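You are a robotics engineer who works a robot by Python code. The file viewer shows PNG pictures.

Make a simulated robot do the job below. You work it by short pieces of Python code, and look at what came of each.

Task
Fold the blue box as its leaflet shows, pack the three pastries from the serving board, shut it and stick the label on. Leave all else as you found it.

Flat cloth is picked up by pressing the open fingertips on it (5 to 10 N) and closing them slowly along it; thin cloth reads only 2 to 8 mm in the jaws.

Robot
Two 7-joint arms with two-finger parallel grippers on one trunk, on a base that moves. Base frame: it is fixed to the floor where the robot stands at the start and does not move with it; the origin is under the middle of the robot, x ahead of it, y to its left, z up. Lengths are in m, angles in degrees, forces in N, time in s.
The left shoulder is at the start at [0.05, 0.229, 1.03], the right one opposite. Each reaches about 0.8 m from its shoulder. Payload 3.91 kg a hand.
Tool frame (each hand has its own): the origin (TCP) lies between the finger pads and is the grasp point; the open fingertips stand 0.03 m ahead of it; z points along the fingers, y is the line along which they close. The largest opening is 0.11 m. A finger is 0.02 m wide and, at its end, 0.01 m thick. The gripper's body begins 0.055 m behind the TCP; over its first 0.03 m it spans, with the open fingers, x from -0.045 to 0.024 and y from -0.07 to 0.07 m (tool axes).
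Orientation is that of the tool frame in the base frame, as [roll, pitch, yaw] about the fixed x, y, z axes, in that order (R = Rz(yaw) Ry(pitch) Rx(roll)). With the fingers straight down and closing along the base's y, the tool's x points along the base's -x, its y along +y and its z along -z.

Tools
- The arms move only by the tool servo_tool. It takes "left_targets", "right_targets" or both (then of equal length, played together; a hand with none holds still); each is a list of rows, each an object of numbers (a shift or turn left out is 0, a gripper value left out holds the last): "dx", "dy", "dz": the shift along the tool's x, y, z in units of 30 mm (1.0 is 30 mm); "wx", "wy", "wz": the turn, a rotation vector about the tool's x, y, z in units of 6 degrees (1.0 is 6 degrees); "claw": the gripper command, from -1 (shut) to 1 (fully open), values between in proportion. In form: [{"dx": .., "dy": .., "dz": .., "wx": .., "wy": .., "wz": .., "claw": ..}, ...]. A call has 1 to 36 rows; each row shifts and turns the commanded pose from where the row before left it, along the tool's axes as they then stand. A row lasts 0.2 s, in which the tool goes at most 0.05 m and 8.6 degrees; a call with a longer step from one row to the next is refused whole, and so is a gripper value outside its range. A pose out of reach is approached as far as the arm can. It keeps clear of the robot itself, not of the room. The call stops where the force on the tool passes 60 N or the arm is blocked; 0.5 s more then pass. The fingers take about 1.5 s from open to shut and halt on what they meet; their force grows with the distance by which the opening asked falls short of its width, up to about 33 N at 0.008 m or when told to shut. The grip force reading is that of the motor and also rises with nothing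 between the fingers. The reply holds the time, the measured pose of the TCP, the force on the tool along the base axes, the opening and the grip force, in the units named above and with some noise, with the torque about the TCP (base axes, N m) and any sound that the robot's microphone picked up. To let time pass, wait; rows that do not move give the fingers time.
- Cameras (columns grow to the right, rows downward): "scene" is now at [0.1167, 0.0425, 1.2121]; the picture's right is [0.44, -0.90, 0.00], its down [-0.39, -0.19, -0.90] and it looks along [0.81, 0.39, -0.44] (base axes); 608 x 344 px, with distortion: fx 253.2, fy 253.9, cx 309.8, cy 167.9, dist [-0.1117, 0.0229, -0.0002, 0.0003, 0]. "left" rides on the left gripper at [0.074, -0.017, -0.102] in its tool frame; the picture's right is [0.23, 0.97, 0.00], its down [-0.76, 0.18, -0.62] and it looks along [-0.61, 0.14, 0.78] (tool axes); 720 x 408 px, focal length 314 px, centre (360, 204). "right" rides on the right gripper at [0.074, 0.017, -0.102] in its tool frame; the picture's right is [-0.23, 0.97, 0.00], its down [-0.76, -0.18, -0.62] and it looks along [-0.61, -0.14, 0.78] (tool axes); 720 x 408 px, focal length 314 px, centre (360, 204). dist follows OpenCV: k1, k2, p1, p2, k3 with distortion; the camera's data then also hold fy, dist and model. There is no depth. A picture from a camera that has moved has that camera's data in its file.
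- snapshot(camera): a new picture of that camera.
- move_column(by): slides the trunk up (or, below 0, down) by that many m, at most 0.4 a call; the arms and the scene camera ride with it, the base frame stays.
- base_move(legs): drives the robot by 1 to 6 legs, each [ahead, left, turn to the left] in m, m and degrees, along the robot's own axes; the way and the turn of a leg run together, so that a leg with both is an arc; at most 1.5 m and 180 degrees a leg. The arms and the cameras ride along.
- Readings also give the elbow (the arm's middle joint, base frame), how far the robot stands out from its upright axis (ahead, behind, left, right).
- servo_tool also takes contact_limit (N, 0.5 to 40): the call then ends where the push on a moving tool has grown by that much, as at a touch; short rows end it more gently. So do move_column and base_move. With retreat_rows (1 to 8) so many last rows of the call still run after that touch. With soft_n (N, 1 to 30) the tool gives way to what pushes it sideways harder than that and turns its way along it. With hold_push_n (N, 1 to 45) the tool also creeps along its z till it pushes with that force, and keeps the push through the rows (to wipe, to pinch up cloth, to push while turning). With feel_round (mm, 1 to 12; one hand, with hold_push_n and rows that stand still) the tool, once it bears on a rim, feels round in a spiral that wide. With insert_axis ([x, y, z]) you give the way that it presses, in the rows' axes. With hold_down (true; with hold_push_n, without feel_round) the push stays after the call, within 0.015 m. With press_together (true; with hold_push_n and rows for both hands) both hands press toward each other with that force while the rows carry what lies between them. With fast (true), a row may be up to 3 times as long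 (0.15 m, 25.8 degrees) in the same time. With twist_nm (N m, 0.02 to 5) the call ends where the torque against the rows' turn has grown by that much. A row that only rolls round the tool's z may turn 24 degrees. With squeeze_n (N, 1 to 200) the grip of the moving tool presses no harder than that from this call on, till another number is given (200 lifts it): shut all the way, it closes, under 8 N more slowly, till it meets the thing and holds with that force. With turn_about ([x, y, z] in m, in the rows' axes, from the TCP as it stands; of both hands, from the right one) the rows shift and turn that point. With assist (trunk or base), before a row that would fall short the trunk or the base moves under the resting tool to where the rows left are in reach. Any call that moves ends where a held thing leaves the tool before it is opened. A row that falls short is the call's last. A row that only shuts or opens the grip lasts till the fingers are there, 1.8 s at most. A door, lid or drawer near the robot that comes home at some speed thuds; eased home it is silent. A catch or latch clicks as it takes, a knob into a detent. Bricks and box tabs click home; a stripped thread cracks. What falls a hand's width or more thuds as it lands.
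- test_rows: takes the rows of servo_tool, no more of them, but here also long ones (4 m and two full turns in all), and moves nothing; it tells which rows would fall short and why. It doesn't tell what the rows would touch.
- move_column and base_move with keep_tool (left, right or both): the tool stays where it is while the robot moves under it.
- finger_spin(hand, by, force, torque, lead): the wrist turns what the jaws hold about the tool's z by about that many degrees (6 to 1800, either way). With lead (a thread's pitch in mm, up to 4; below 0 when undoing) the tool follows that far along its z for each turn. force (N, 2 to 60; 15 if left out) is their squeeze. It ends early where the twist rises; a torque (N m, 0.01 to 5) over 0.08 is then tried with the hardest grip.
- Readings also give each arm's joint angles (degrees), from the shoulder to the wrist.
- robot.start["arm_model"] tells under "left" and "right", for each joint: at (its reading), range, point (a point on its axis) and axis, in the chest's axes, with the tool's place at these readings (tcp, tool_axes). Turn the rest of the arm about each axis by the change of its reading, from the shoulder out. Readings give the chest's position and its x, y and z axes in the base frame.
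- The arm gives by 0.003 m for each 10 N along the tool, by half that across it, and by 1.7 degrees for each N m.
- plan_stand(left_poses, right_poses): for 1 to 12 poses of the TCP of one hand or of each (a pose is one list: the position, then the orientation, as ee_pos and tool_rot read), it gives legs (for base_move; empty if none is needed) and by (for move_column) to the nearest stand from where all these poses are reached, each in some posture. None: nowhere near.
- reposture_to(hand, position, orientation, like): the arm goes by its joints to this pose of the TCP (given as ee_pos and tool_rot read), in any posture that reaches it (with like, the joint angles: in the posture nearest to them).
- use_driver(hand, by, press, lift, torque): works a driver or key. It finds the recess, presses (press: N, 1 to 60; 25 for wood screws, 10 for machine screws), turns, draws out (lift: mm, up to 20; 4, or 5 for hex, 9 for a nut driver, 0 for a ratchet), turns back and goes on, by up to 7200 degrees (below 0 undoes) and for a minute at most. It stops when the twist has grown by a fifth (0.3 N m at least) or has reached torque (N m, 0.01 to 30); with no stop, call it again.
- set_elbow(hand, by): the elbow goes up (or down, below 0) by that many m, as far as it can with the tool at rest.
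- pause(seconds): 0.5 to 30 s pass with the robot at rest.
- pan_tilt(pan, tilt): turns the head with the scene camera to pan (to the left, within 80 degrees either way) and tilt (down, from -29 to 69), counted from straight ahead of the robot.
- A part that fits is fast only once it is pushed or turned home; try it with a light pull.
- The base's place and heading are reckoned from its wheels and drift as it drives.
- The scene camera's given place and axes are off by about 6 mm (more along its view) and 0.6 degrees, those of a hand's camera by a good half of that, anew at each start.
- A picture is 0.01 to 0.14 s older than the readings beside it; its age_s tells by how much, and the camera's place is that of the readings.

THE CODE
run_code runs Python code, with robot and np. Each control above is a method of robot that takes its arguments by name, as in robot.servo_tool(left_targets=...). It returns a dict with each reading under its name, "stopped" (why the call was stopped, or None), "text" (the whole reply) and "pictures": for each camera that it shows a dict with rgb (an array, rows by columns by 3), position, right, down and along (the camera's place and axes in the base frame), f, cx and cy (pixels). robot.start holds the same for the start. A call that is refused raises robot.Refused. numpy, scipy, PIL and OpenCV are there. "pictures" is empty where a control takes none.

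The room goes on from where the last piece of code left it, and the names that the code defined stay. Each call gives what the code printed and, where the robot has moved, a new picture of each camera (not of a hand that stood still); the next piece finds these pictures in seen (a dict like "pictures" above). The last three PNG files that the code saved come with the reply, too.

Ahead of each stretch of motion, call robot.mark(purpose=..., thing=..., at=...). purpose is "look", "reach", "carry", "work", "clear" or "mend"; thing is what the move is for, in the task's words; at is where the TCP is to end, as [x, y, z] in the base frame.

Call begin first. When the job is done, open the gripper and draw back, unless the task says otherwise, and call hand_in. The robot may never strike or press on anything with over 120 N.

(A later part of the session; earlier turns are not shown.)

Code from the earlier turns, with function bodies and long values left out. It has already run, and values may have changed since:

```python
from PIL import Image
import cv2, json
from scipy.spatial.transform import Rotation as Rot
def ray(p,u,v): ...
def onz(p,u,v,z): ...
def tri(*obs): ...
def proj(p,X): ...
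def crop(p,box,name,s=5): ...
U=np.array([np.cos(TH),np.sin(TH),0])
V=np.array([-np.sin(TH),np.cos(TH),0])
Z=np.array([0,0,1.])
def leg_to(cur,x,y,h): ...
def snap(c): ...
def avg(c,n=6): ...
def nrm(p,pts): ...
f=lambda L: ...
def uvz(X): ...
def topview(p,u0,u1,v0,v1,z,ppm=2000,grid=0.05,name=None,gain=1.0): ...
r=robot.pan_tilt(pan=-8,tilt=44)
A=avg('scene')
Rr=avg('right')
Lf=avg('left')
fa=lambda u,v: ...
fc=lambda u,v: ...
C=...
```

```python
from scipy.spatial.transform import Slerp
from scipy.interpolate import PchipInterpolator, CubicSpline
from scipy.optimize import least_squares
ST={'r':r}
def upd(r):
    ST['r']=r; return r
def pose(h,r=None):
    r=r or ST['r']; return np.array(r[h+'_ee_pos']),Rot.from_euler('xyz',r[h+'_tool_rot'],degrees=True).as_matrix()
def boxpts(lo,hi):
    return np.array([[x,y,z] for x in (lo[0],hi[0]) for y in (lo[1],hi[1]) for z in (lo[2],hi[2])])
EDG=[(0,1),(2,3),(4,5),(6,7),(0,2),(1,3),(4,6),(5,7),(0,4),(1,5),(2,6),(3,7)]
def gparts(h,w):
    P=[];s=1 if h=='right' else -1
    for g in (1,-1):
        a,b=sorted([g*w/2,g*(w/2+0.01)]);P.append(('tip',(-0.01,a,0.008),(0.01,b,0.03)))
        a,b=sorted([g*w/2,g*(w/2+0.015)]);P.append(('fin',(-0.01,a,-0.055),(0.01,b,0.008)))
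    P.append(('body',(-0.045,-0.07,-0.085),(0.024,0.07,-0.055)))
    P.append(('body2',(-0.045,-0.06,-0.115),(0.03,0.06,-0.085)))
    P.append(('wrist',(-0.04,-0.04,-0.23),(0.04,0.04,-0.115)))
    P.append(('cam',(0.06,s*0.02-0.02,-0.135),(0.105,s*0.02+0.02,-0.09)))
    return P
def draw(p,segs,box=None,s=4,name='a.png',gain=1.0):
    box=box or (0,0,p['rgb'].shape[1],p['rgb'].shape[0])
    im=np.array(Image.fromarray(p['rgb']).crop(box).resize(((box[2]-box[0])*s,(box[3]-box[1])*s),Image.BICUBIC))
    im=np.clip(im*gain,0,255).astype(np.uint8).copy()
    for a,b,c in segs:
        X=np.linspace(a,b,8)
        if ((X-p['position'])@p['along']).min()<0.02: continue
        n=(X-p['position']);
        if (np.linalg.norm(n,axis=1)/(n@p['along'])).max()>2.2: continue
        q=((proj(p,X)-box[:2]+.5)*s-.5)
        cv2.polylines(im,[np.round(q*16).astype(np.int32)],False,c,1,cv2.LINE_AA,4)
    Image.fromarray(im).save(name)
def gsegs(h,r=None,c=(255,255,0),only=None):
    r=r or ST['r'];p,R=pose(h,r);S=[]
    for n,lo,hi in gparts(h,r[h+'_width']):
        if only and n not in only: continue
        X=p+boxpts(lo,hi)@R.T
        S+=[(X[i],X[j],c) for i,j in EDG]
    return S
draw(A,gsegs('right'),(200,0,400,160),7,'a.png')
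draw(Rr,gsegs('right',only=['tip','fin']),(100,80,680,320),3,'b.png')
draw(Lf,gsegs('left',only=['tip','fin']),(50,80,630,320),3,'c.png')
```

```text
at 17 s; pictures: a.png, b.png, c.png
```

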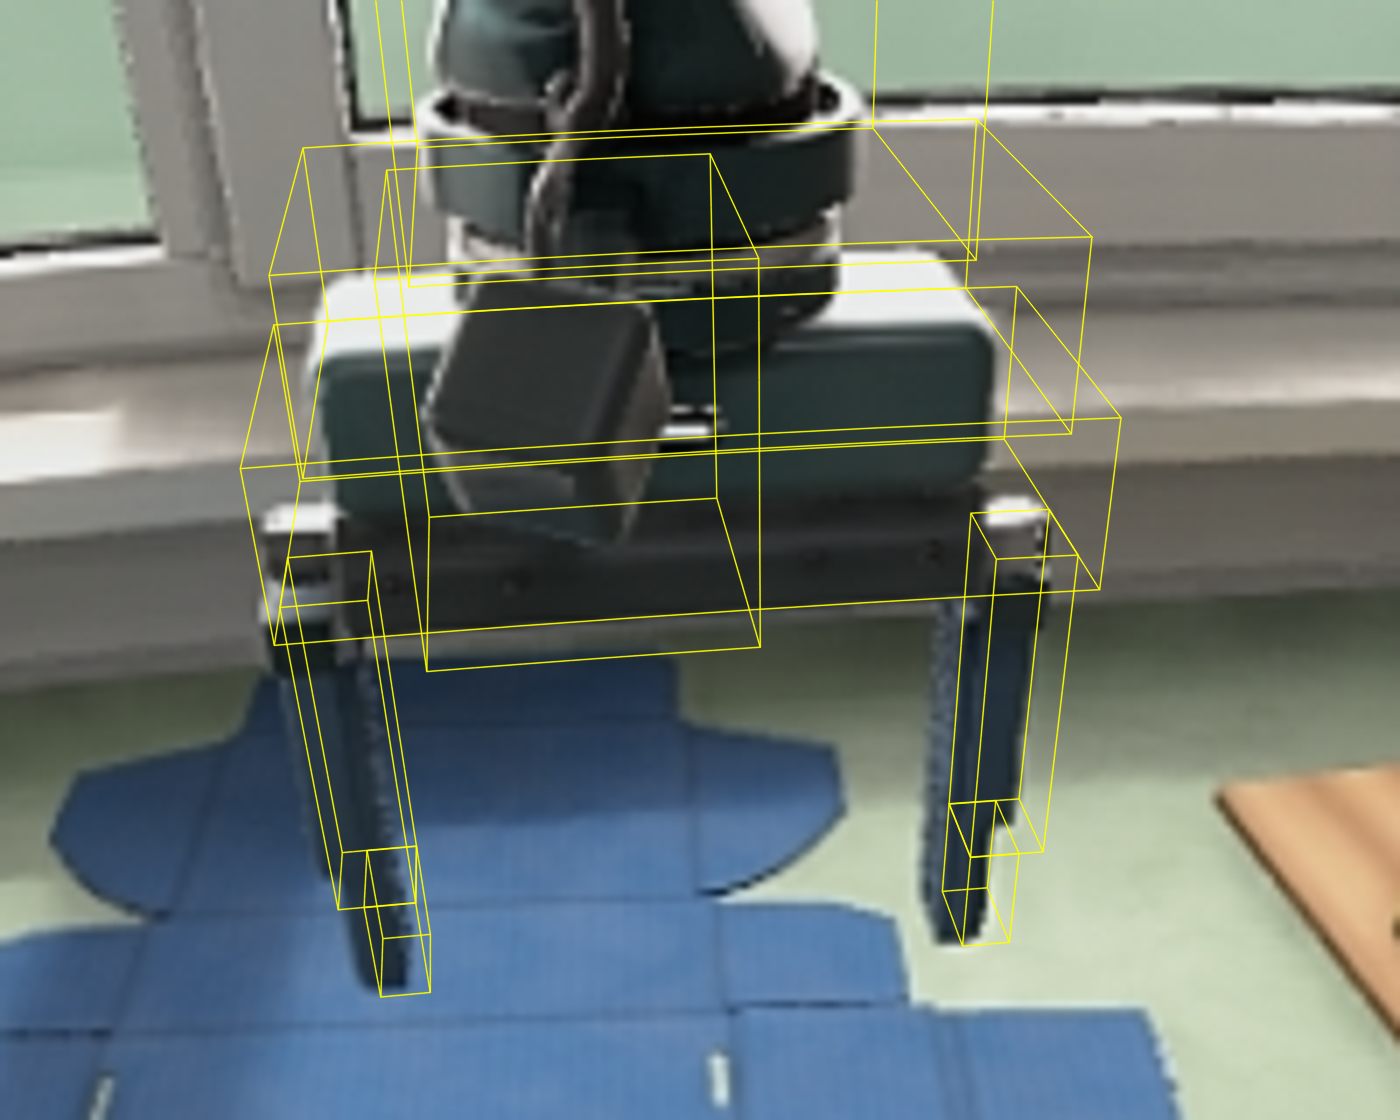

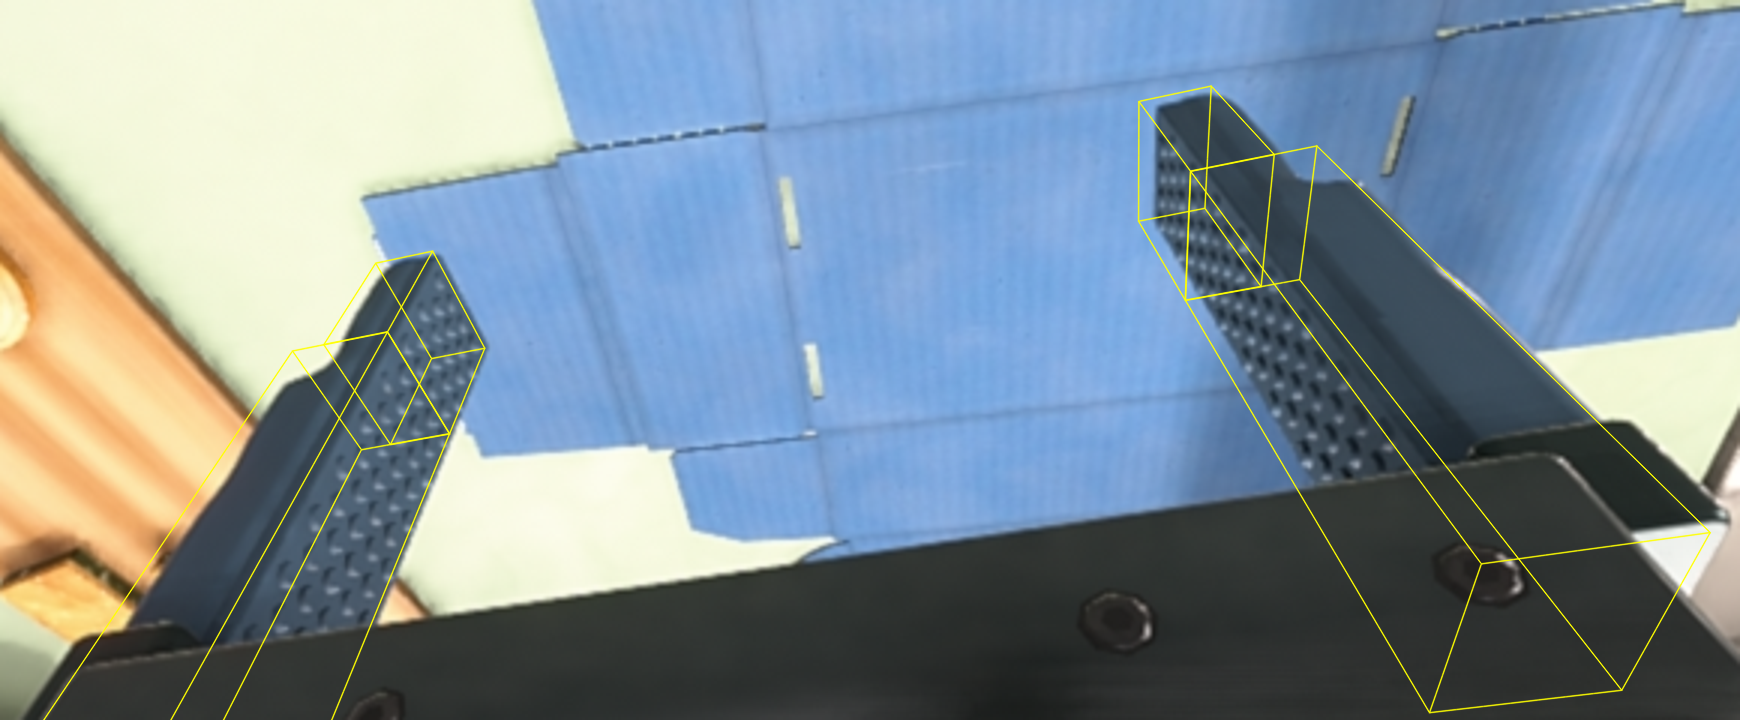

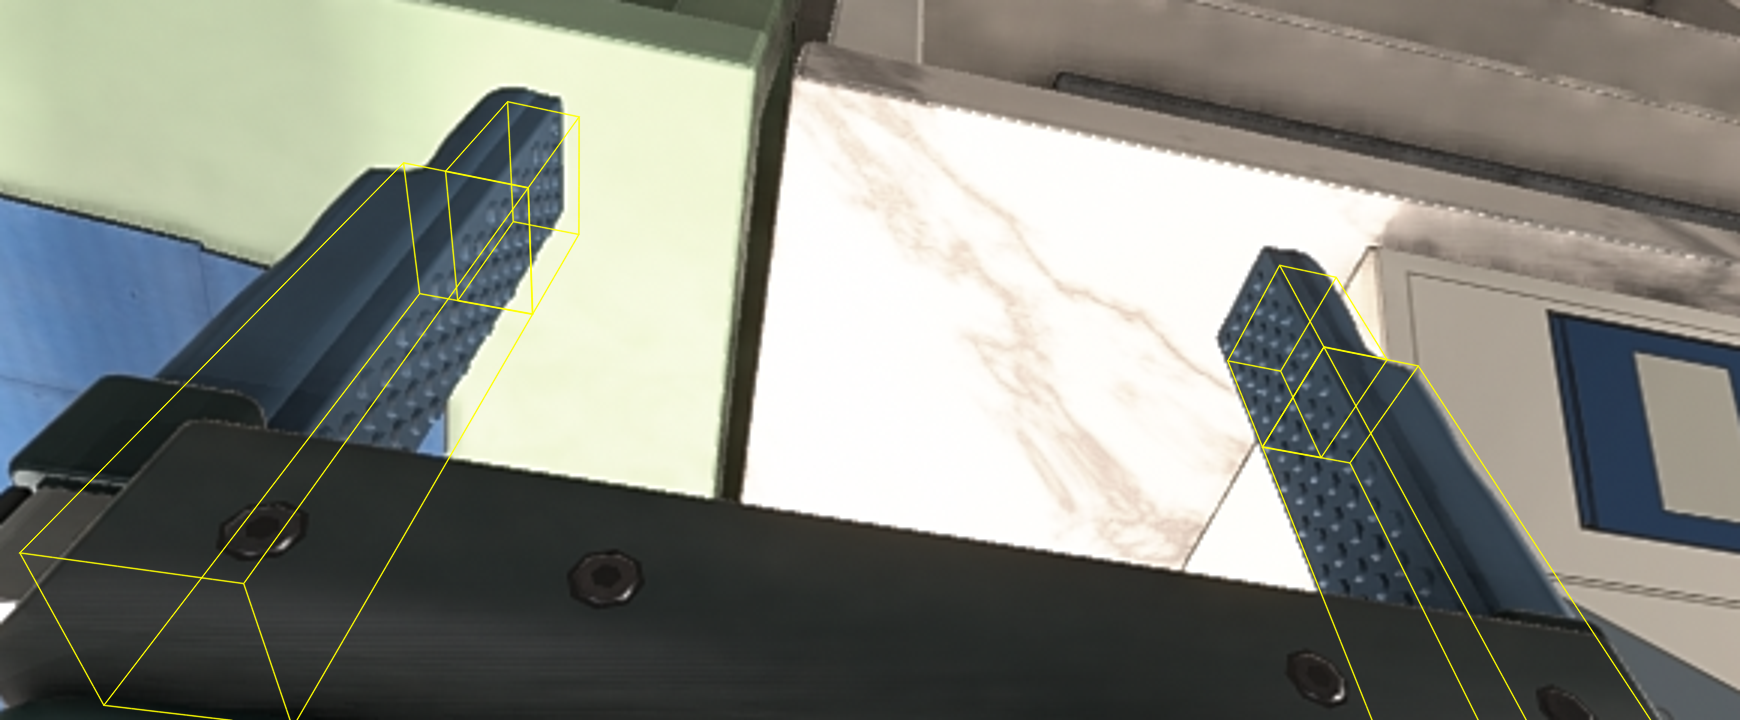

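```python
AM=robot.start['arm_model']
def fk(h,q,r=None,full=False):
    r=r or ST['r'];m=AM[h];R=np.eye(3);t=np.zeros(3);pts=[]
    for i in range(7):
        ax=np.array(m['axis'][i]);pt=np.array(m['point'][i])
        pts.append(R@pt+t)
        Ri=Rot.from_rotvec(ax/np.linalg.norm(ax)*np.radians(q[i]-m['at'][i])).as_matrix()
        t=t+R@(pt-Ri@pt);R=R@Ri
    C=np.array(r['chest axes']).T;c=np.array(r['chest position'])
    p=c+C@(R@np.array(m['tcp'])+t);Rt=C@R@np.array(m['tool_axes']).T
    if full: return p,Rt,[c+C@x for x in pts]
    return p,Rt
def ik(h,p,R,q0,r=None):
    rg=np.array(AM[h]['range']);q0=np.clip(q0,rg[:,0]+.5,rg[:,1]-.5)
    def f(q):
        a,b=fk(h,q,r);return np.r_[(a-p)*1000,Rot.from_matrix(b@R.T).as_rotvec()*200,(q-q0)*0.004]
    s=least_squares(f,q0,bounds=(rg[:,0],rg[:,1]));return s.x,np.linalg.norm(s.fun[:3]),np.degrees(np.linalg.norm(s.fun[3:6])/200)
def unit(x): x=np.array(x,float);return x/np.linalg.norm(x)
def rot(ax,deg): return Rot.from_rotvec(unit(ax)*np.radians(deg)).as_matrix()
class Fr:
    def __init__(s,u,v,z,ang):
        s.u,s.v,s.z,s.ang=u,v,z,ang
        s.o=u*U+v*V+z*Z; s.M=rot(Z,ang)@np.stack([U,V,Z],1); s.a,s.b=s.M[:,0],s.M[:,1]
    def P(s,a,b=None,h=None):
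        x=np.array(a if b is None else [a,b,h],float); return s.o+x@s.M.T
    def inv(s,X): return (np.array(X)-s.o)@s.M
    def R(s,fwd=0,side=0,yaw=0,spin=0):
        # fingers down, camera toward robot; spin about vertical first, then tip the fingers forward (fwd), to the left (side), then yaw
        return s.M@rot(Z,yaw)@rot([1,0,0],side)@rot([0,1,0],-fwd)@rot(Z,spin)@np.diag([-1.,1,-1])
T=Fr(0,0,0,0)
TIP=np.array([0,0,0.03])
def claw(w): return float(np.clip(w/0.055-1,-1,1))
CL={'left':1.0,'right':1.0}
def at(tip,R,off=TIP,w=None): return (np.array(tip)-R@np.array(off),R,w)
def dense(h,wps,start=None,smooth=True):
    p0,R0=start or pose(h)
    ps=[p0]+[w[0] for w in wps];Rs=[R0]+[w[1] for w in wps];cs=[CL[h]]
    for w in wps: cs.append(cs[-1] if w[2] is None else claw(w[2]))
    return np.array(ps),Rot.from_matrix(np.array(Rs)),np.array(cs)
def sample(h,wps,v=0.03,w=7,n=None,start=None,ease=True,smooth=True,cv=0.27):
    ps,Rs,cs=dense(h,wps,start)
    d=[max(np.linalg.norm(ps[i+1]-ps[i])/v,np.degrees((Rs[i].inv()*Rs[i+1]).magnitude())/w,abs(cs[i+1]-cs[i])/cv,1e-3) for i in range(len(ps)-1)]
    s=np.r_[0,np.cumsum(d)]
    n=n or max(1,int(np.ceil(s[-1]*(1.15 if ease else 1)-1e-6)))
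    t=np.arange(1,n+1)/n
    if ease and n>3:
        e=np.minimum(1,np.minimum(np.arange(n)+.75,n-np.arange(n)-.25)/2.0);t=np.cumsum(e)/e.sum()
    t=np.clip(t*s[-1],0,s[-1])
    P=PchipInterpolator(s,ps)(t) if smooth and len(ps)>2 else np.stack([np.interp(t,s,ps[:,k]) for k in range(3)],1)
    return [(p,R,float(c)) for p,R,c in zip(P,Slerp(s,Rs)(t).as_matrix(),np.interp(t,s,cs))]
def rows(h,S,start=None):
    p,R=start or pose(h);out=[]
    for q,Q,c in S:
        d=R.T@(q-p)/0.03;w=np.degrees(Rot.from_matrix(R.T@Q).as_rotvec())/6
        out.append(dict(dx=float(d[0]),dy=float(d[1]),dz=float(d[2]),wx=float(w[0]),wy=float(w[1]),wz=float(w[2]),claw=float(np.clip(c,-1,1))));p,R=q,Q
    return out
def plan(left=None,right=None,**k):
    S={h:sample(h,w,**k) for h,w in (('left',left),('right',right)) if w}
    n=max(len(s) for s in S.values());k=dict(k,n=n)
    return {h:sample(h,w,**k) for h,w in (('left',left),('right',right)) if w}
def brief(r,F=None):
    F=F or BX
    print('stopped:',r['stopped'],'clock',r['clock'])
    for l in r['text'].split('\n'):
        if l.split(':')[0] not in r and l.strip(): print('  >',l)
    for k in r:
        if k not in robot.start and k!='pictures': print('  ',k,r[k])
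    for h in ('left','right'):
        p,R=pose(h,r);print(' ',h,'tip',F.inv(p+R@TIP),'z',(R[:,2]@F.M).round(2),'F',(np.array(r[h+'_ft_force'])@F.M).round(1),'w',r[h+'_width'],'g',r[h+'_grasp_force'],'q',r[h+'_joint angles'])
def run(S,hold=0,quiet=False,**k):
    n=len(next(iter(S.values())))
    RW={h:rows(h,s)+[dict(claw=s[-1][2])]*hold for h,s in S.items()};n+=hold
    nc=int(np.ceil(n/36));m=int(np.ceil(n/nc))
    for i in range(0,n,m):
        r=upd(robot.servo_tool(**{h+'_targets':x[i:i+m] for h,x in RW.items()},**k))
        for h,x in RW.items(): CL[h]=x[i:i+m][-1]['claw']
        if r['stopped']: break
    if not quiet: brief(r)
    return r
def test(S):
    print(robot.test_rows(**{h+'_targets':rows(h,s)[:36] for h,s in S.items()})['text'])
def mark(purpose,thing,S):
    s=S if isinstance(S,list) else list(S.values())[-1]
    robot.mark(purpose=purpose,thing=thing,at=[float(x) for x in s[-1][0]])
def iks(h,S,q=None,F=None,every=3):
    q=np.array(q if q is not None else ST['r'][h+'_joint angles'])
    for i,(p,R,c) in enumerate(S):
        q,e,a=ik(h,p,R,q)
        if i%every==0 or i==len(S)-1 or e>1: print(i,q.round(0),'err %.1f %.1f'%(e,a),'elbow',T.inv(fk(h,q,full=True)[2][3]).round(2))
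    return q
BX=Fr(0.811,0.682,0.765,-6.3)
for h in ('left','right'): print(fk(h,r[h+'_joint angles'])[0]-pose(h)[0])
for z in (0.755,0.765): print([uvz(onz(A,u,v,z)) for u,v in [(102,270),(300,253),(598,196),(171,102)]],uvz(onz(Rr,100,27,z)),uvz(onz(Lf,300,102,z)))
SR=plan(right=[at(BX.P(-0.015,-0.04,0.03),BX.R())],left=[at(T.P(0.52,0.75,0.76),T.R(fwd=45,yaw=-35),w=0.0)])
test(SR);iks('left',SR['left']);iks('right',SR['right'])
```

```text
[-0.0013 -0.0004  0.0007]
[-0.0004 -0.0003  0.001 ]
[array([0.593 , 0.9766, 0.755 ]), array([0.5795, 0.6104, 0.755 ]), array([ 0.5837, -0.1253,  0.755 ]), array([1.2074, 0.9862, 0.755 ])] [0.5761 0.3618 0.755 ] [0.5856 0.9709 0.755 ]
[array([0.5875, 0.9684, 0.765 ]), array([0.5743, 0.6108, 0.765 ]), array([ 0.5784, -0.1077,  0.765 ]), array([1.1876, 0.9779, 0.765 ])] [0.5763 0.3693 0.765 ] [0.5816 0.972  0.765 ]
left hand would fall short: row 4, 5, 6, 7, 8, 9, 10, 11, 12 (row 4: joint 4 at its end (1 is at the shoulder); short by 0.01 m and 2.0 degrees; the last pose is in reach with the trunk moved by 0.1 m; with assist the robot looks for a place from which the rows are in reach)
0 [  -7.   84.   24.  130.   96. -106.   38.] err 0.0 0.0 elbow [0.32 1.18 1.  ]
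3 [-24.  83.  33. 144.  88. -89.  40.] err 4.2 1.1 elbow [0.31 1.18 1.  ]
4 [-35.  88.  38. 144.  87. -79.  39.] err 16.8 4.5 elbow [0.32 1.18 1.02]
5 [-41.  92.  39. 144.  85. -69.  39.] err 28.3 7.6 elbow [0.33 1.18 1.04]
6 [-47.  97.  39. 144.  81. -60.  40.] err 38.8 10.2 elbow [0.35 1.18 1.05]
7 [-55. 102.  40. 144.  73. -50.  43.] err 48.1 12.1 elbow [0.38 1.17 1.06]
8 [-65. 107.  42. 144.  60. -42.  49.] err 56.2 13.1 elbow [0.4  1.16 1.06]
9 [-66. 117.  30. 144.  28. -32.  75.] err 62.8 12.5 elbow [0.45 1.14 1.08]
10 [-66. 147.  11. 144. -28. -48. 137.] err 64.5 10.6 elbow [0.55 1.03 1.12]
11 [-66. 147.  12. 144. -29. -47. 136.] err 60.9 11.4 elbow [0.55 1.03 1.12]
0 [ 122.   19. -103.   95.  -60.   86. -109.] err 0.0 0.0 elbow [0.54 0.32 1.19]
3 [ 116.   15. -107.   88.  -64.   82. -111.] err 0.0 0.0 elbow [0.56 0.34 1.16]
6 [ 110.   10. -109.   78.  -67.   79. -114.] err 0.0 0.0 elbow [0.58 0.37 1.13]
9 [ 103.    3. -112.   65.  -69.   77. -119.] err 0.0 0.0 elbow [0.59 0.41 1.09]
11 [ 100.   -0. -112.   57.  -70.   77. -122.] err 0.0 0.0 elbow [0.6  0.42 1.08]
at 17 s; pictures: scene
```

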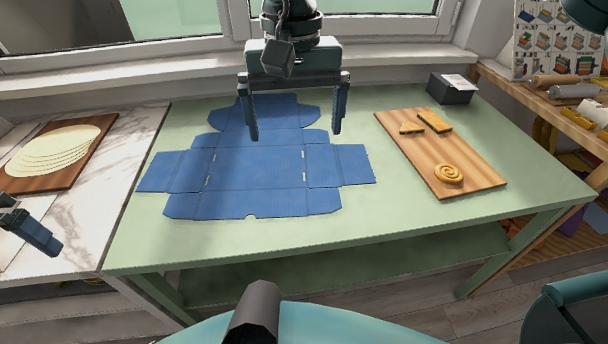

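```python
PADN=np.array([0,-0.055,0.03]);PADP=np.array([0,0.055,0.03])
RLf=BX.R(spin=-90,fwd=2.5)
SR=plan(right=[at(BX.P(-0.015,-0.048,0.025),BX.R())],left=[at(BX.P(-0.165,0.16,0.06),BX.R(spin=-70,fwd=2),PADN),at(BX.P(-0.162,0.092,0.025),RLf,PADN)])
test(SR);iks('left',SR['left'])
```

```text
every row is in reach
0 [  -8.   90.   22.  126.   98. -102.   34.] err 0.0 0.0 elbow [0.33 1.18 1.04]
3 [-27. 111.  28. 116. 106. -82.  13.] err 0.0 0.0 elbow [0.38 1.16 1.13]
6 [-40. 122.  35. 110. 110. -73.  -5.] err 0.0 0.0 elbow [0.43 1.12 1.16]
9 [-49. 132.  41. 105. 111. -68. -20.] err 0.0 0.0 elbow [0.48 1.09 1.16]
12 [-57. 141.  46. 102. 110. -64. -32.] err 0.0 0.0 elbow [0.52 1.05 1.16]
15 [-66. 147.  55. 102. 104. -64. -34.] err 1.2 0.3 elbow [0.55 1.02 1.13]
at 17 s; pictures: scene
```

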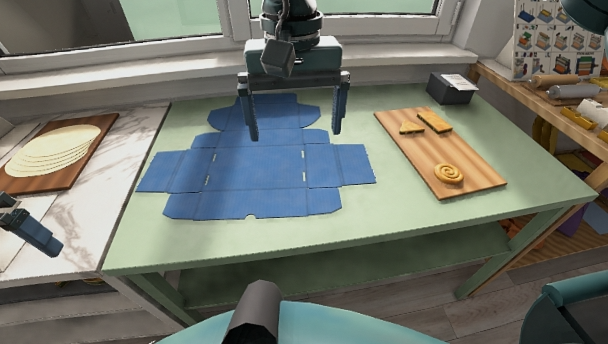

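```python
def ikall(h,p,R,n=40,seed=0):
    rng=np.random.default_rng(seed);rg=np.array(AM[h]['range']);out=[]
    for i in range(n):
        q,e,a=ik(h,p,R,rng.uniform(rg[:,0],rg[:,1]))
        if e<0.5 and a<0.3: out.append(q)
    return sorted(out,key=lambda q:(np.sign(q[5]),q[0]))
p,R,_=SR['left'][-1]
for q in ikall('left',p,R,24): print(q.round(0),T.inv(fk('left',q,full=True)[2][3]).round(2))
qt,e,a=ik('left',p,R,[80,35,-80,100,100,-95,-10]);print(qt,e,a)
q0=np.array(ST['r']['left_joint angles'])
for t in np.linspace(0,1,6):
    a_,b_,c_=fk('left',q0+(qt-q0)*t,full=True);print(T.inv(a_).round(3),(b_[:,2]@T.M).round(2),T.inv(c_[3]).round(2))
print('right, camera right');
for q in ikall('right',BX.P(-0.1,-0.09,0.03),BX.R(spin=90),16): print(q.round(0))
```

```text
[  56.   29.  -48.  102.   61. -115.  -41.] [0.54 1.   0.89]
[  56.   29.  -48.  102.   61. -115.  -41.] [0.54 1.   0.89]
[  59.   32.  -52.  102.   65. -112.  -39.] [0.54 1.01 0.9 ]
[  56.   29.  -48.  102. -119.  115.  139.] [0.54 1.   0.89]
[ 128.   19. -147.  102.  -55.   47.  136.] [0.54 0.96 1.2 ]
[ 128.   19. -147.  102.  -55.   47.  136.] [0.54 0.96 1.2 ]
[ 83.201   39.3546 -84.6494 101.9458  82.9582 -90.7284 -32.7887] 7.406078020499022e-05 3.306084790022317e-05
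[0.558 1.015 0.91 ] [-0. -0. -1.] [0.32 1.18 1.01]
[0.585 0.994 0.871] [-0.01 -0.17 -0.98] [0.34 1.17 0.96]
[0.62  0.945 0.842] [-0.03 -0.29 -0.96] [0.38 1.15 0.93]
[0.655 0.879 0.826] [-0.06 -0.3  -0.95] [0.44 1.12 0.92]
[0.684 0.819 0.82 ] [-0.05 -0.21 -0.98] [0.51 1.09 0.95]
[0.713 0.785 0.822] [ 0.04 -0.   -1.  ] [0.55 1.05 1.  ]
right, camera right
[  56.   10.  -54.   91.   53. -115.  -23.]
[  56.   10.  -54.   91. -127.  115.  157.]
[ 124.   -5. -147.   91.  -37.   44.  147.]
at 17 s; pictures: none, as the robot has not moved
```

```python
SR=plan(right=[at(BX.P(-0.015,-0.048,0.022),BX.R())])
robot.mark(purpose='reach',thing='blue box',at=[float(x) for x in BX.P(-0.015,-0.048,0.03)])
r=run(SR)
S3=dict(r=r,right=snap('right'),scene=snap('scene'))
SR=plan(right=[at(BX.P(-0.015,-0.048,-0.022),BX.R())],v=0.003,ease=False)
r=run(SR,contact_limit=4)
```

```text
stopped: None clock 19.1
   right joints allow a turn about the tool's z of [300.0, -50.0]
  left tip [-0.287   0.3045  0.1141] z [-0.  0. -1.] F [ 0.3 -0.2  0. ] w 0.1102 g 0.0 q [-6.5, 85.2, 23.8, 127.7, 96.9, -106.5, 37.4]
  right tip [-0.0165 -0.0473  0.0192] z [-0.  0. -1.] F [-0.4 -0.1 -0.3] w 0.1101 g 0.1 q [98.5, 1.7, -111.6, 59.5, -71.3, 76.4, -121.1]
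stopped: stopped in row 11 (right hand): the force on the tool changed by as much as was asked; the commanded pose now lies on the row's line, as far along as the tool got clock 21.7
   right joints allow a turn about the tool's z of [300.0, -50.0]
   stopped in row 11 (right hand) the force on the tool changed by as much as was asked; the commanded pose now lies on the row's line, as far along as the tool got
  left tip [-0.287   0.3045  0.114 ] z [-0.  0. -1.] F [-0.3  0.2 -0.4] w 0.1102 g 0.1 q [-6.5, 85.2, 23.8, 127.7, 96.9, -106.6, 37.4]
  right tip [-0.014  -0.0476 -0.0024] z [ 0. -0. -1.] F [0.7 0.5 0.5] w 0.1101 g 0.0 q [96.2, 1.3, -112.4, 58.6, -72.6, 74.6, -121.4]
at 22 s; pictures: scene, right
```

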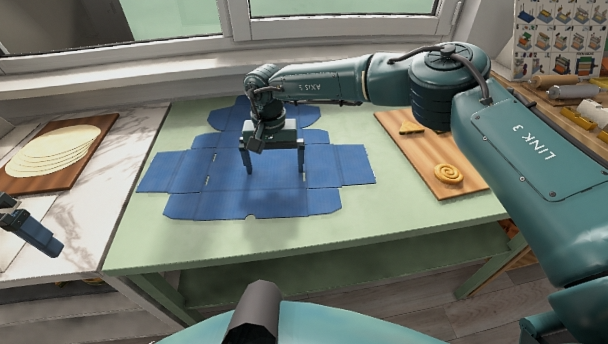

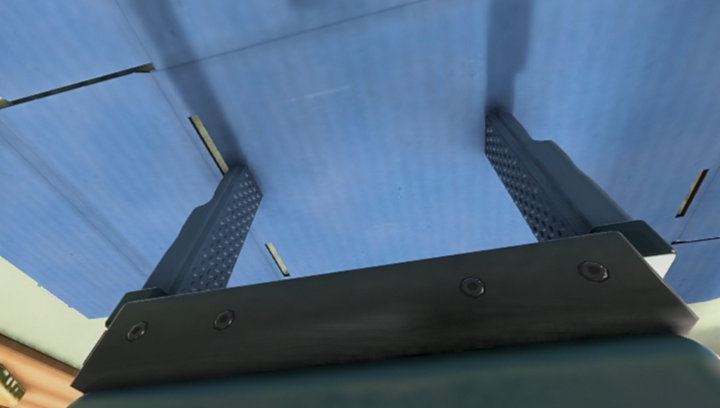

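```python
robot.mark(purpose='work',thing='blue box',at=[float(x) for x in pose('right')[0]])
r=upd(robot.servo_tool(right_targets=[dict(claw=1)]*4,hold_push_n=18,hold_down=True));brief(r)
S4=dict(r=r,right=avg('right',4),scene=avg('scene',6))
crop(S4['right'],(0,0,330,330),'a.png',4)
crop(S4['right'],(560,130,720,290),'b.png',7)
crop(S4['scene'],(125,80,390,230),'c.png',6)
```

```text
stopped: None clock 22.6
   left_mean force [-0.03, 0.07, 0.29]
   right_mean force [-1.47, -0.1, 13.07]
   right_still pressing with 18
   right joints allow a turn about the tool's z of [300.0, -50.0]
  left tip [-0.2878  0.3046  0.1135] z [ 0.  0. -1.] F [-0.5 -0.1 -0.1] w 0.1102 g 0.0 q [-6.6, 85.1, 23.8, 127.8, 96.8, -106.5, 37.4]
  right tip [-0.0139 -0.0476 -0.0025] z [ 0.  0. -1.] F [-1.7 -0.2 18.4] w 0.1101 g 0.0 q [96.0, 1.2, -112.4, 58.3, -72.8, 74.5, -121.5]
at 23 s; pictures: scene, a.png, b.png, c.png
```

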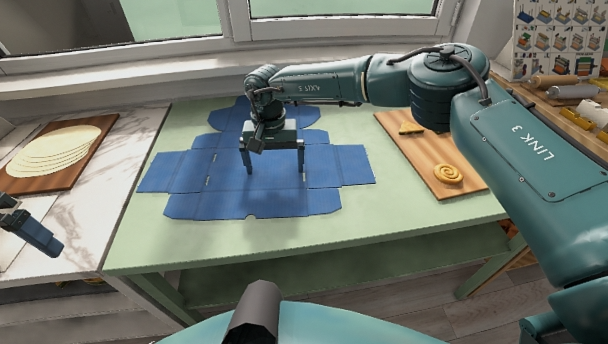

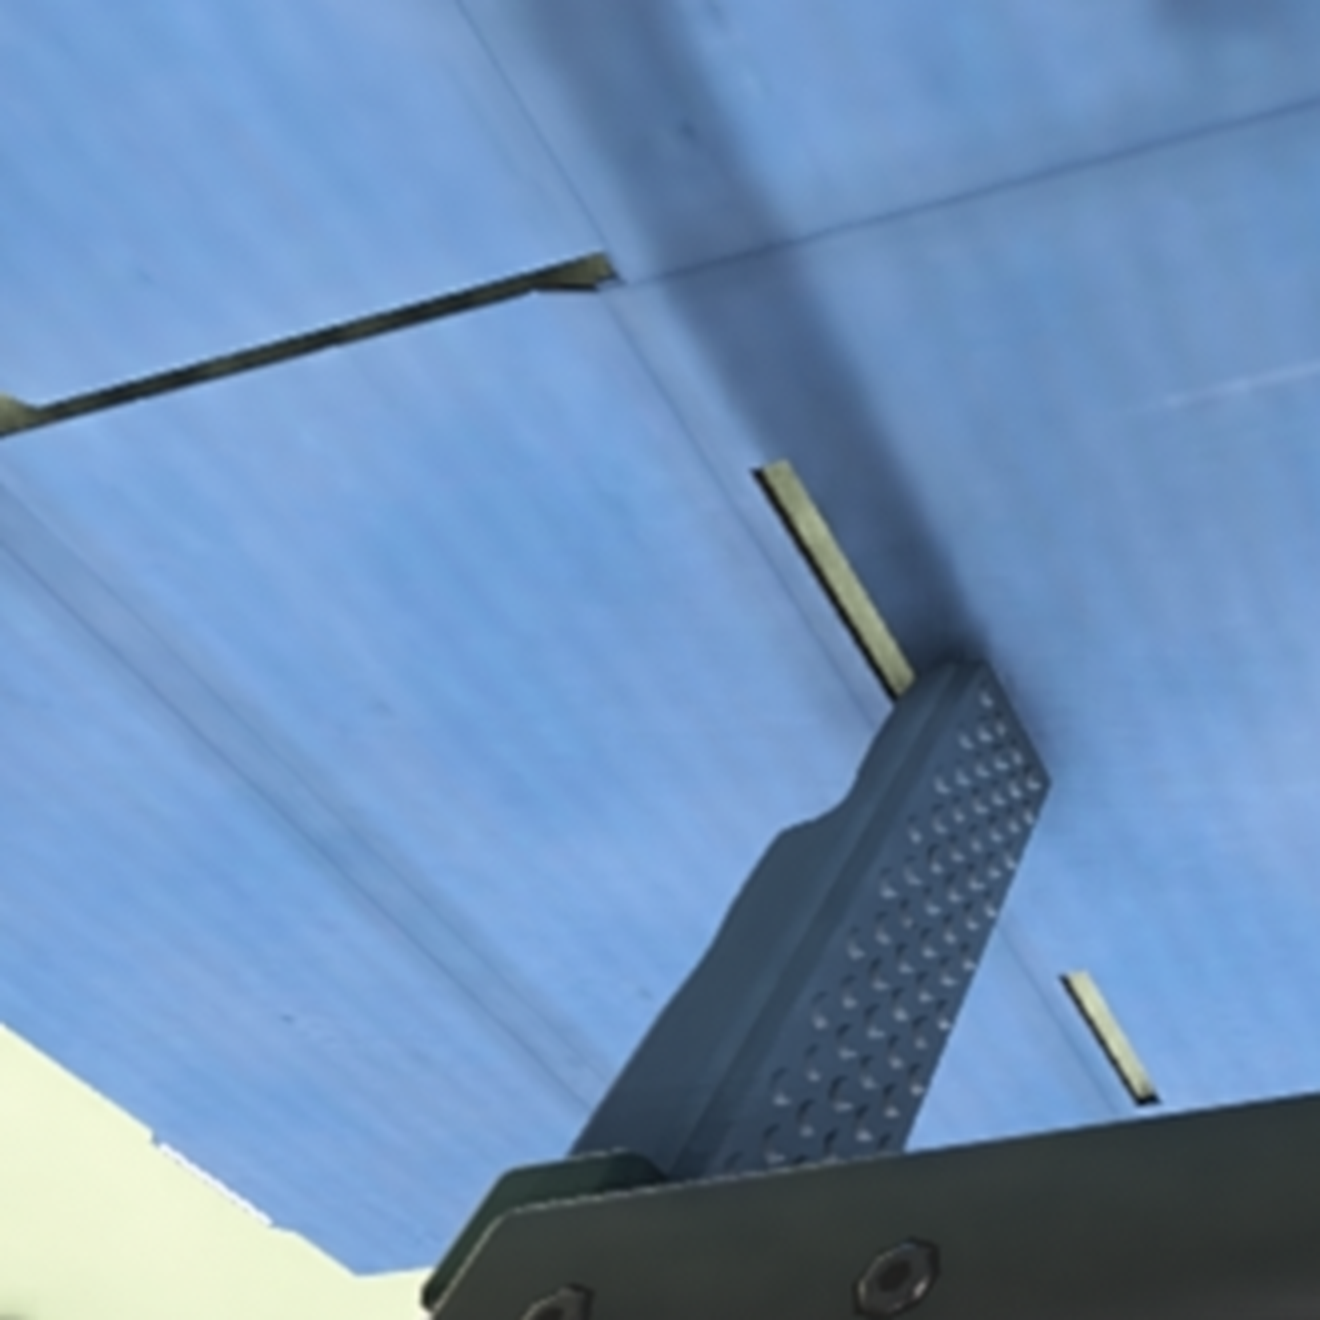

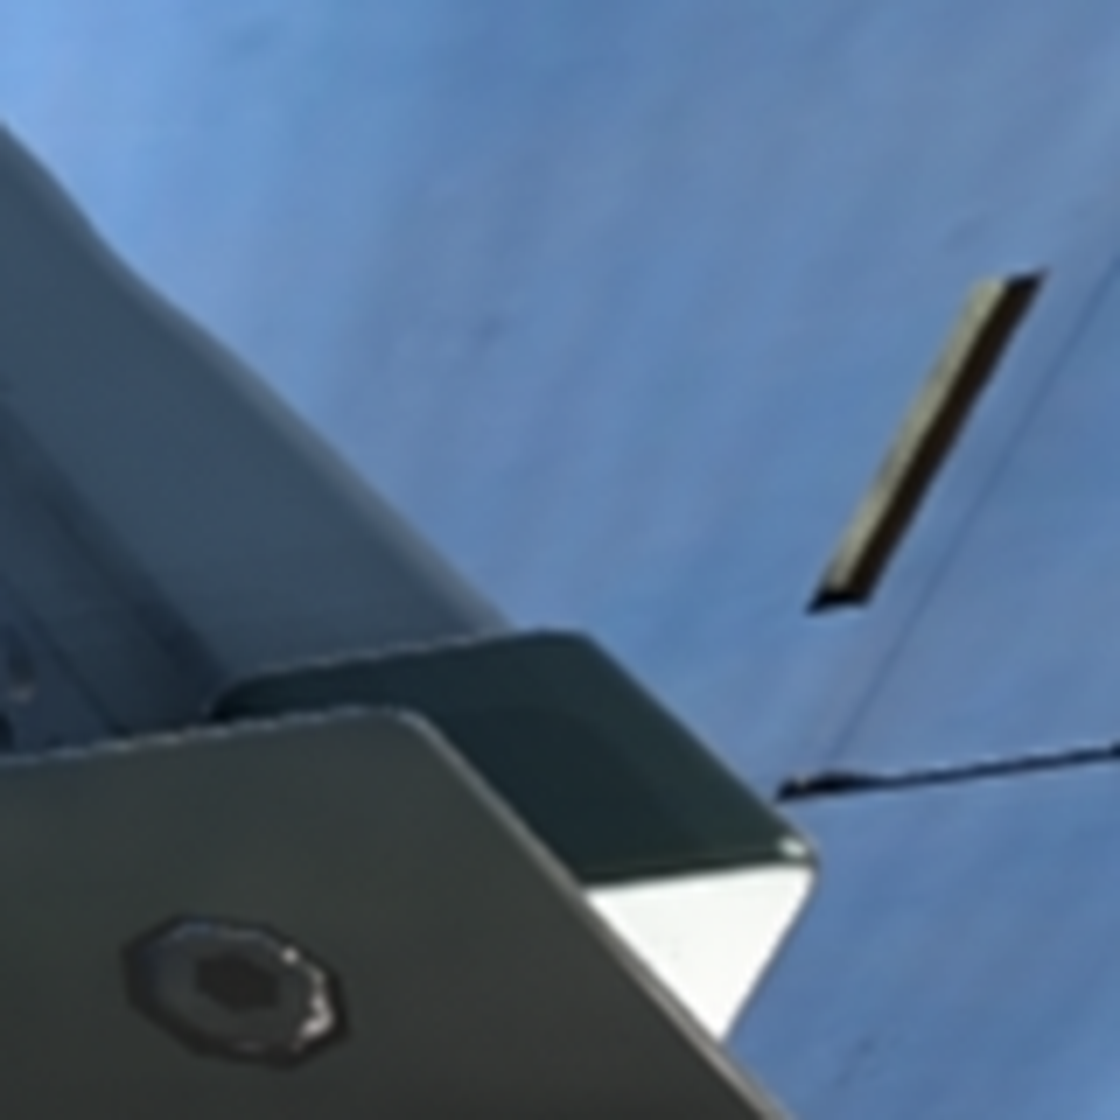

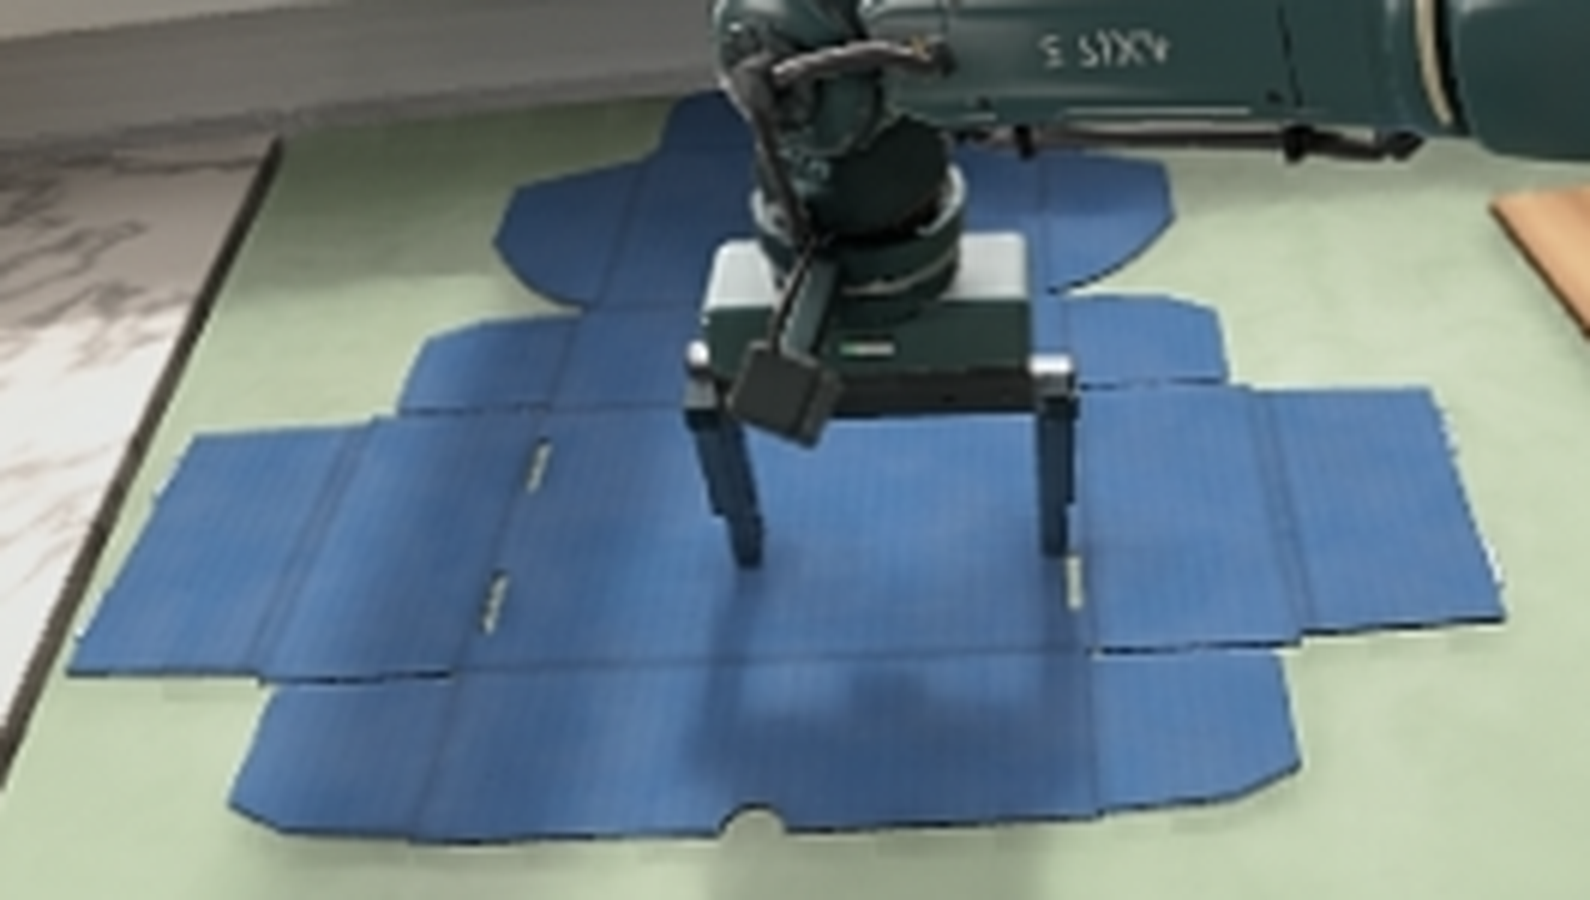

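```python
def corr(p,x):
    q=dict(p);M=np.stack([p['right'],p['down'],p['along']],1)
    u_,s_,vt=np.linalg.svd(M);M=u_@vt
    q['position']=p['position']+M@x[:3];M2=M@Rot.from_rotvec(x[3:6]).as_matrix()
    q['right'],q['down'],q['along']=M2.T;return q
px=lambda x0,y0,s:(lambda u,v:(x0+(u+.5)/s-.5,y0+(v+.5)/s-.5))
f6=px(125,80,6);f3=px(200,0,3);f4=px(0,0,4);f7=px(560,130,7)
OB=[] # cam, pic, feature, side, uv, sigma
def ob(cam,p,f,L,sg):
    for k,s,u,v in L: OB.append((cam,p,k,s,np.array(f(u,v)),sg))
ob('scene',A,f6,[('F',-1,1092,648),('F',1,460,672),('B',-1,1076,385),('B',1,547,406),('ft',-1,1097,814),('ft',1,412,841),('n',-1,785,830),('n',1,720,833),
 ('e1',-1,1302,764),('e2',-1,1240,795),('e1',1,226,801),('e2',1,277,832),('if',-1,1508,614),('if',1,63,668),('ib',-1,1432,385),('ib',1,192,436),('wf',-1,1302,637),('wf',1,255,679),('wb',-1,1250,381),('wb',1,372,416),
 ('s1',-1,1073,551),('s2',-1,1076,607),('s4',-1,1064,423),('s3',-1,1068,467),('s1',1,499,572),('s2',1,483,631),('s4',1,542,442),('s3',1,531,487),
 ('b1',-1,1217,308),('b2',-1,1170,294),('b1',1,422,338),('b2',1,478,318),('lh',-1,1049,291),('lh',1,596,306),('d1',-1,1175,211),('d1',1,493,237),('d2',-1,1166,158),('d2',1,515,184),('lt',-1,1043,139),('lt',1,643,157),('tk',-1,1030,79)],0.5)
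ob('right',Rr,f3,[('F',-1,465,368),('F',1,1138,278),('B',-1,517,675),('ft',-1,433,147),('ft',1,1207,27),('n',-1,770,93),('n',1,847,77),('e1',-1,233,238),('e2',-1,288,187),('e1',1,1441,53),('e2',1,1370,19),
 ('if',-1,62,439),('ib',-1,182,697),('wf',-1,257,396),('wb',-1,347,690),('ib',1,1435,566),('wf',1,1384,242),('s1',-1,494,488),('s2',-1,485,418),('s4',-1,517,638),('s3',-1,510,585),('s1',1,1088,415),('s2',1,1108,337),('b1',-1,392,770),('b2',-1,443,780)],0.5)
ob('right',S4['right'],f4,[('F',-1,624,285),('s2',-1,769,464),('s3',-1,1073,973),('s4',-1,1149,1103),('ib',-1,356,1275)],0.5)
ob('right',S4['right'],f7,[('s3',1,1013,273),('s4',1,837,608),('B',1,779,795)],0.5)
ob('left',Lf,px(0,90,6),[('ft',1,703,427)],0.5)
r2=dict(zip(['right_ee_pos','right_tool_rot','left_ee_pos','left_tool_rot'],[[0.8048,0.3744,0.9922],[-180,0.1,161.5],[0.8346,0.8053,0.909],[-180,0,161.4]]))
TO=[('right',Rr,r2,'right',(0.01,1),(485.3,115.3)),('right',Rr,r2,'right',(-0.01,1),(484.7,153.4)),('right',Rr,r2,'right',(0.01,-1),(245.4,163.6)),('right',Rr,r2,'right',(-0.01,-1),(262.4,195.1)),
('left',Lf,r2,'left',(0.01,-1),(236.6,112.1)),('left',Lf,r2,'left',(-0.01,-1),(237.4,149.6)),('left',Lf,r2,'left',(0.01,1),(471.0,161.7)),('left',Lf,r2,'left',(-0.01,1),(455.3,192.7)),
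('scene',A,r2,'right',(0.01,1.08),(254.3,140.8)),('scene',A,r2,'right',(0.01,-1.08),(336.2,134.3)),('scene',S4['scene'],S4['r'],'right',(0.01,1.08),(249.25,174.1)),('scene',S4['scene'],S4['r'],'right',(0.01,-1.08),(300.4,172.4))]
keys=sorted({o[2] for o in OB});flap=sorted({(o[2],o[3]) for o in OB if o[2] not in('F','B','s1','s2','s3','s4')})
ab0={}
for c,p,k,s,uv,sg in OB:
    x=BX.inv(onz(p,*uv,0.7625));ab0[k]=[x[0],abs(x[1])]
CI={'scene':0,'right':6,'left':12}
def unpack(x):
    F=Fr(x[18],x[19],0.7625,x[20]);ab={k:x[23+2*i:25+2*i] for i,k in enumerate(keys)};n=23+2*len(keys)
    return F,ab,dict(zip(flap,x[n:]))
def res(x):
    F,ab,hz=unpack(x);R_=[]
    for c,p,k,s,uv,sg in OB:
        R_+=list((proj(corr(p,x[CI[c]:]),F.P(ab[k][0],s*ab[k][1],hz.get((k,s),0)))[0]-uv)/sg)
    for c,p,rr,h,(tx,ty),uv in TO:
        P_,Q=pose(h,rr);R_+=list((proj(corr(p,x[CI[c]:]),P_+Q@[tx*x[22],ty*x[21],0.03])[0]-uv)/0.7)
    R_+=list(x[:3]/[.004,.004,.007])+list(x[3:6]/0.008)+list(x[6:9]/.003)+list(x[9:12]/.005)+list(x[12:15]/.003)+list(x[15:18]/.005)
    R_+=[(x[21]-0.055)/0.0007,(x[22]-1)/0.05,(ab['F'][0]+ab['B'][0])/1e-4,(ab['F'][1]-ab['B'][1])/1e-3]+[(v-0.001)/0.003 for v in hz.values()]
    return np.array(R_)
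x0=np.r_[np.zeros(18),BX.u,BX.v,BX.ang,0.055,1,np.ravel([ab0[k] for k in keys]),np.zeros(len(flap))]
sol=least_squares(res,x0,x_scale=0.01,loss='soft_l1');x=sol.x
print(np.sqrt(np.mean(sol.fun**2)));print(x[:18].reshape(3,6));print(x[18:23])
F,ab,hz=unpack(x)
for k in keys: print(k,ab[k],[round(hz[(k,s)]*1000,1) for s in(-1,1) if (k,s) in hz])
CAL={c:x[i:i+6].copy() for c,i in CI.items()};BX=F
```

```text
0.5277138185007576
[[ 0.0043  0.0024 -0.0066  0.0037  0.0026 -0.0019]
 [-0.0017 -0.0016  0.0006 -0.0081  0.001  -0.0046]
 [ 0.0033  0.0031 -0.0013 -0.0032 -0.0057 -0.0007]]
[ 0.8175  0.6793 -6.0135  0.0557  0.9604]
B [0.078  0.1184] []
F [-0.078   0.1181] []
b1 [0.1334 0.1895] [np.float64(1.4), np.float64(1.0)]
b2 [0.1462 0.1655] [np.float64(0.4), np.float64(1.7)]
d1 [0.2195 0.1768] [np.float64(1.1), np.float64(0.9)]
d2 [0.272  0.1771] [np.float64(1.8), np.float64(1.0)]
e1 [-0.137   0.1889] [np.float64(1.0), np.float64(-0.0)]
e2 [-0.1491  0.1661] [np.float64(-0.2), np.float64(-2.9)]
ft [-0.1544  0.1171] [np.float64(-0.2), np.float64(-1.0)]
ib [0.0685 0.2795] [np.float64(0.9), np.float64(0.5)]
if [-0.072   0.2784] [np.float64(0.9), np.float64(1.2)]
lh [0.1521 0.1095] [np.float64(0.5), np.float64(1.4)]
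lt [0.2954 0.1109] [np.float64(2.1), np.float64(0.7)]
n [-0.156   0.0117] [np.float64(2.1), np.float64(0.4)]
s1 [-0.0263  0.1146] []
s2 [-0.0579  0.1142] []
s3 [0.0235 0.1145] []
s4 [0.0551 0.1148] []
tk [0.3701 0.1045] [np.float64(1.0)]
wb [0.0752 0.1986] [np.float64(1.3), np.float64(0.7)]
wf [-0.0795  0.1975] [np.float64(1.7), np.float64(-0.4)]
at 23 s; pictures: none, as the robot has not moved
```

```python
def C(cam,p): return corr(p,CAL[cam])
def look(cam,n=3): return C(cam,avg(cam,n))
def eul(R): return [float(x) for x in Rot.from_matrix(R).as_euler('xyz',degrees=True)]
RLf=BX.R(spin=-90,fwd=2.5)
p,R,_=at(BX.P(-0.162,0.092,0.012),RLf,PADN)
qt,e,a=ik('left',p,R,[83,39,-85,102,83,-91,-33]);print(qt,e)
robot.mark(purpose='reach',thing='blue box, front wall',at=[float(x) for x in p])
r=upd(robot.reposture_to(hand='left',position=[float(x) for x in p],orientation=eul(R),like=[float(x) for x in qt]));brief(r)
p_,R_=pose('left');print(BX.inv(p_+R_@PADN))
```

```text
[ 81.6348  37.9221 -85.6821  99.5702  81.3579 -88.9379 -33.3081] 1.581782454519681e-05
stopped: None clock 27.1
   right_still pressing with 18
  left tip [-0.1062  0.0922  0.014 ] z [ 0.05 -0.   -1.  ] F [0.3 0.  0.9] w 0.1102 g 0.1 q [79.8, 37.8, -83.0, 99.7, 80.1, -90.7, -33.5]
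  right tip [-0.0209 -0.0455  0.    ] z [ 0.  0. -1.] F [-2.4 -1.3 18. ] w 0.1101 g 0.1 q [96.1, 1.3, -112.4, 58.3, -72.8, 74.6, -121.5]
[-0.1612  0.0921  0.0115]
at 27 s; pictures: scene, left
```

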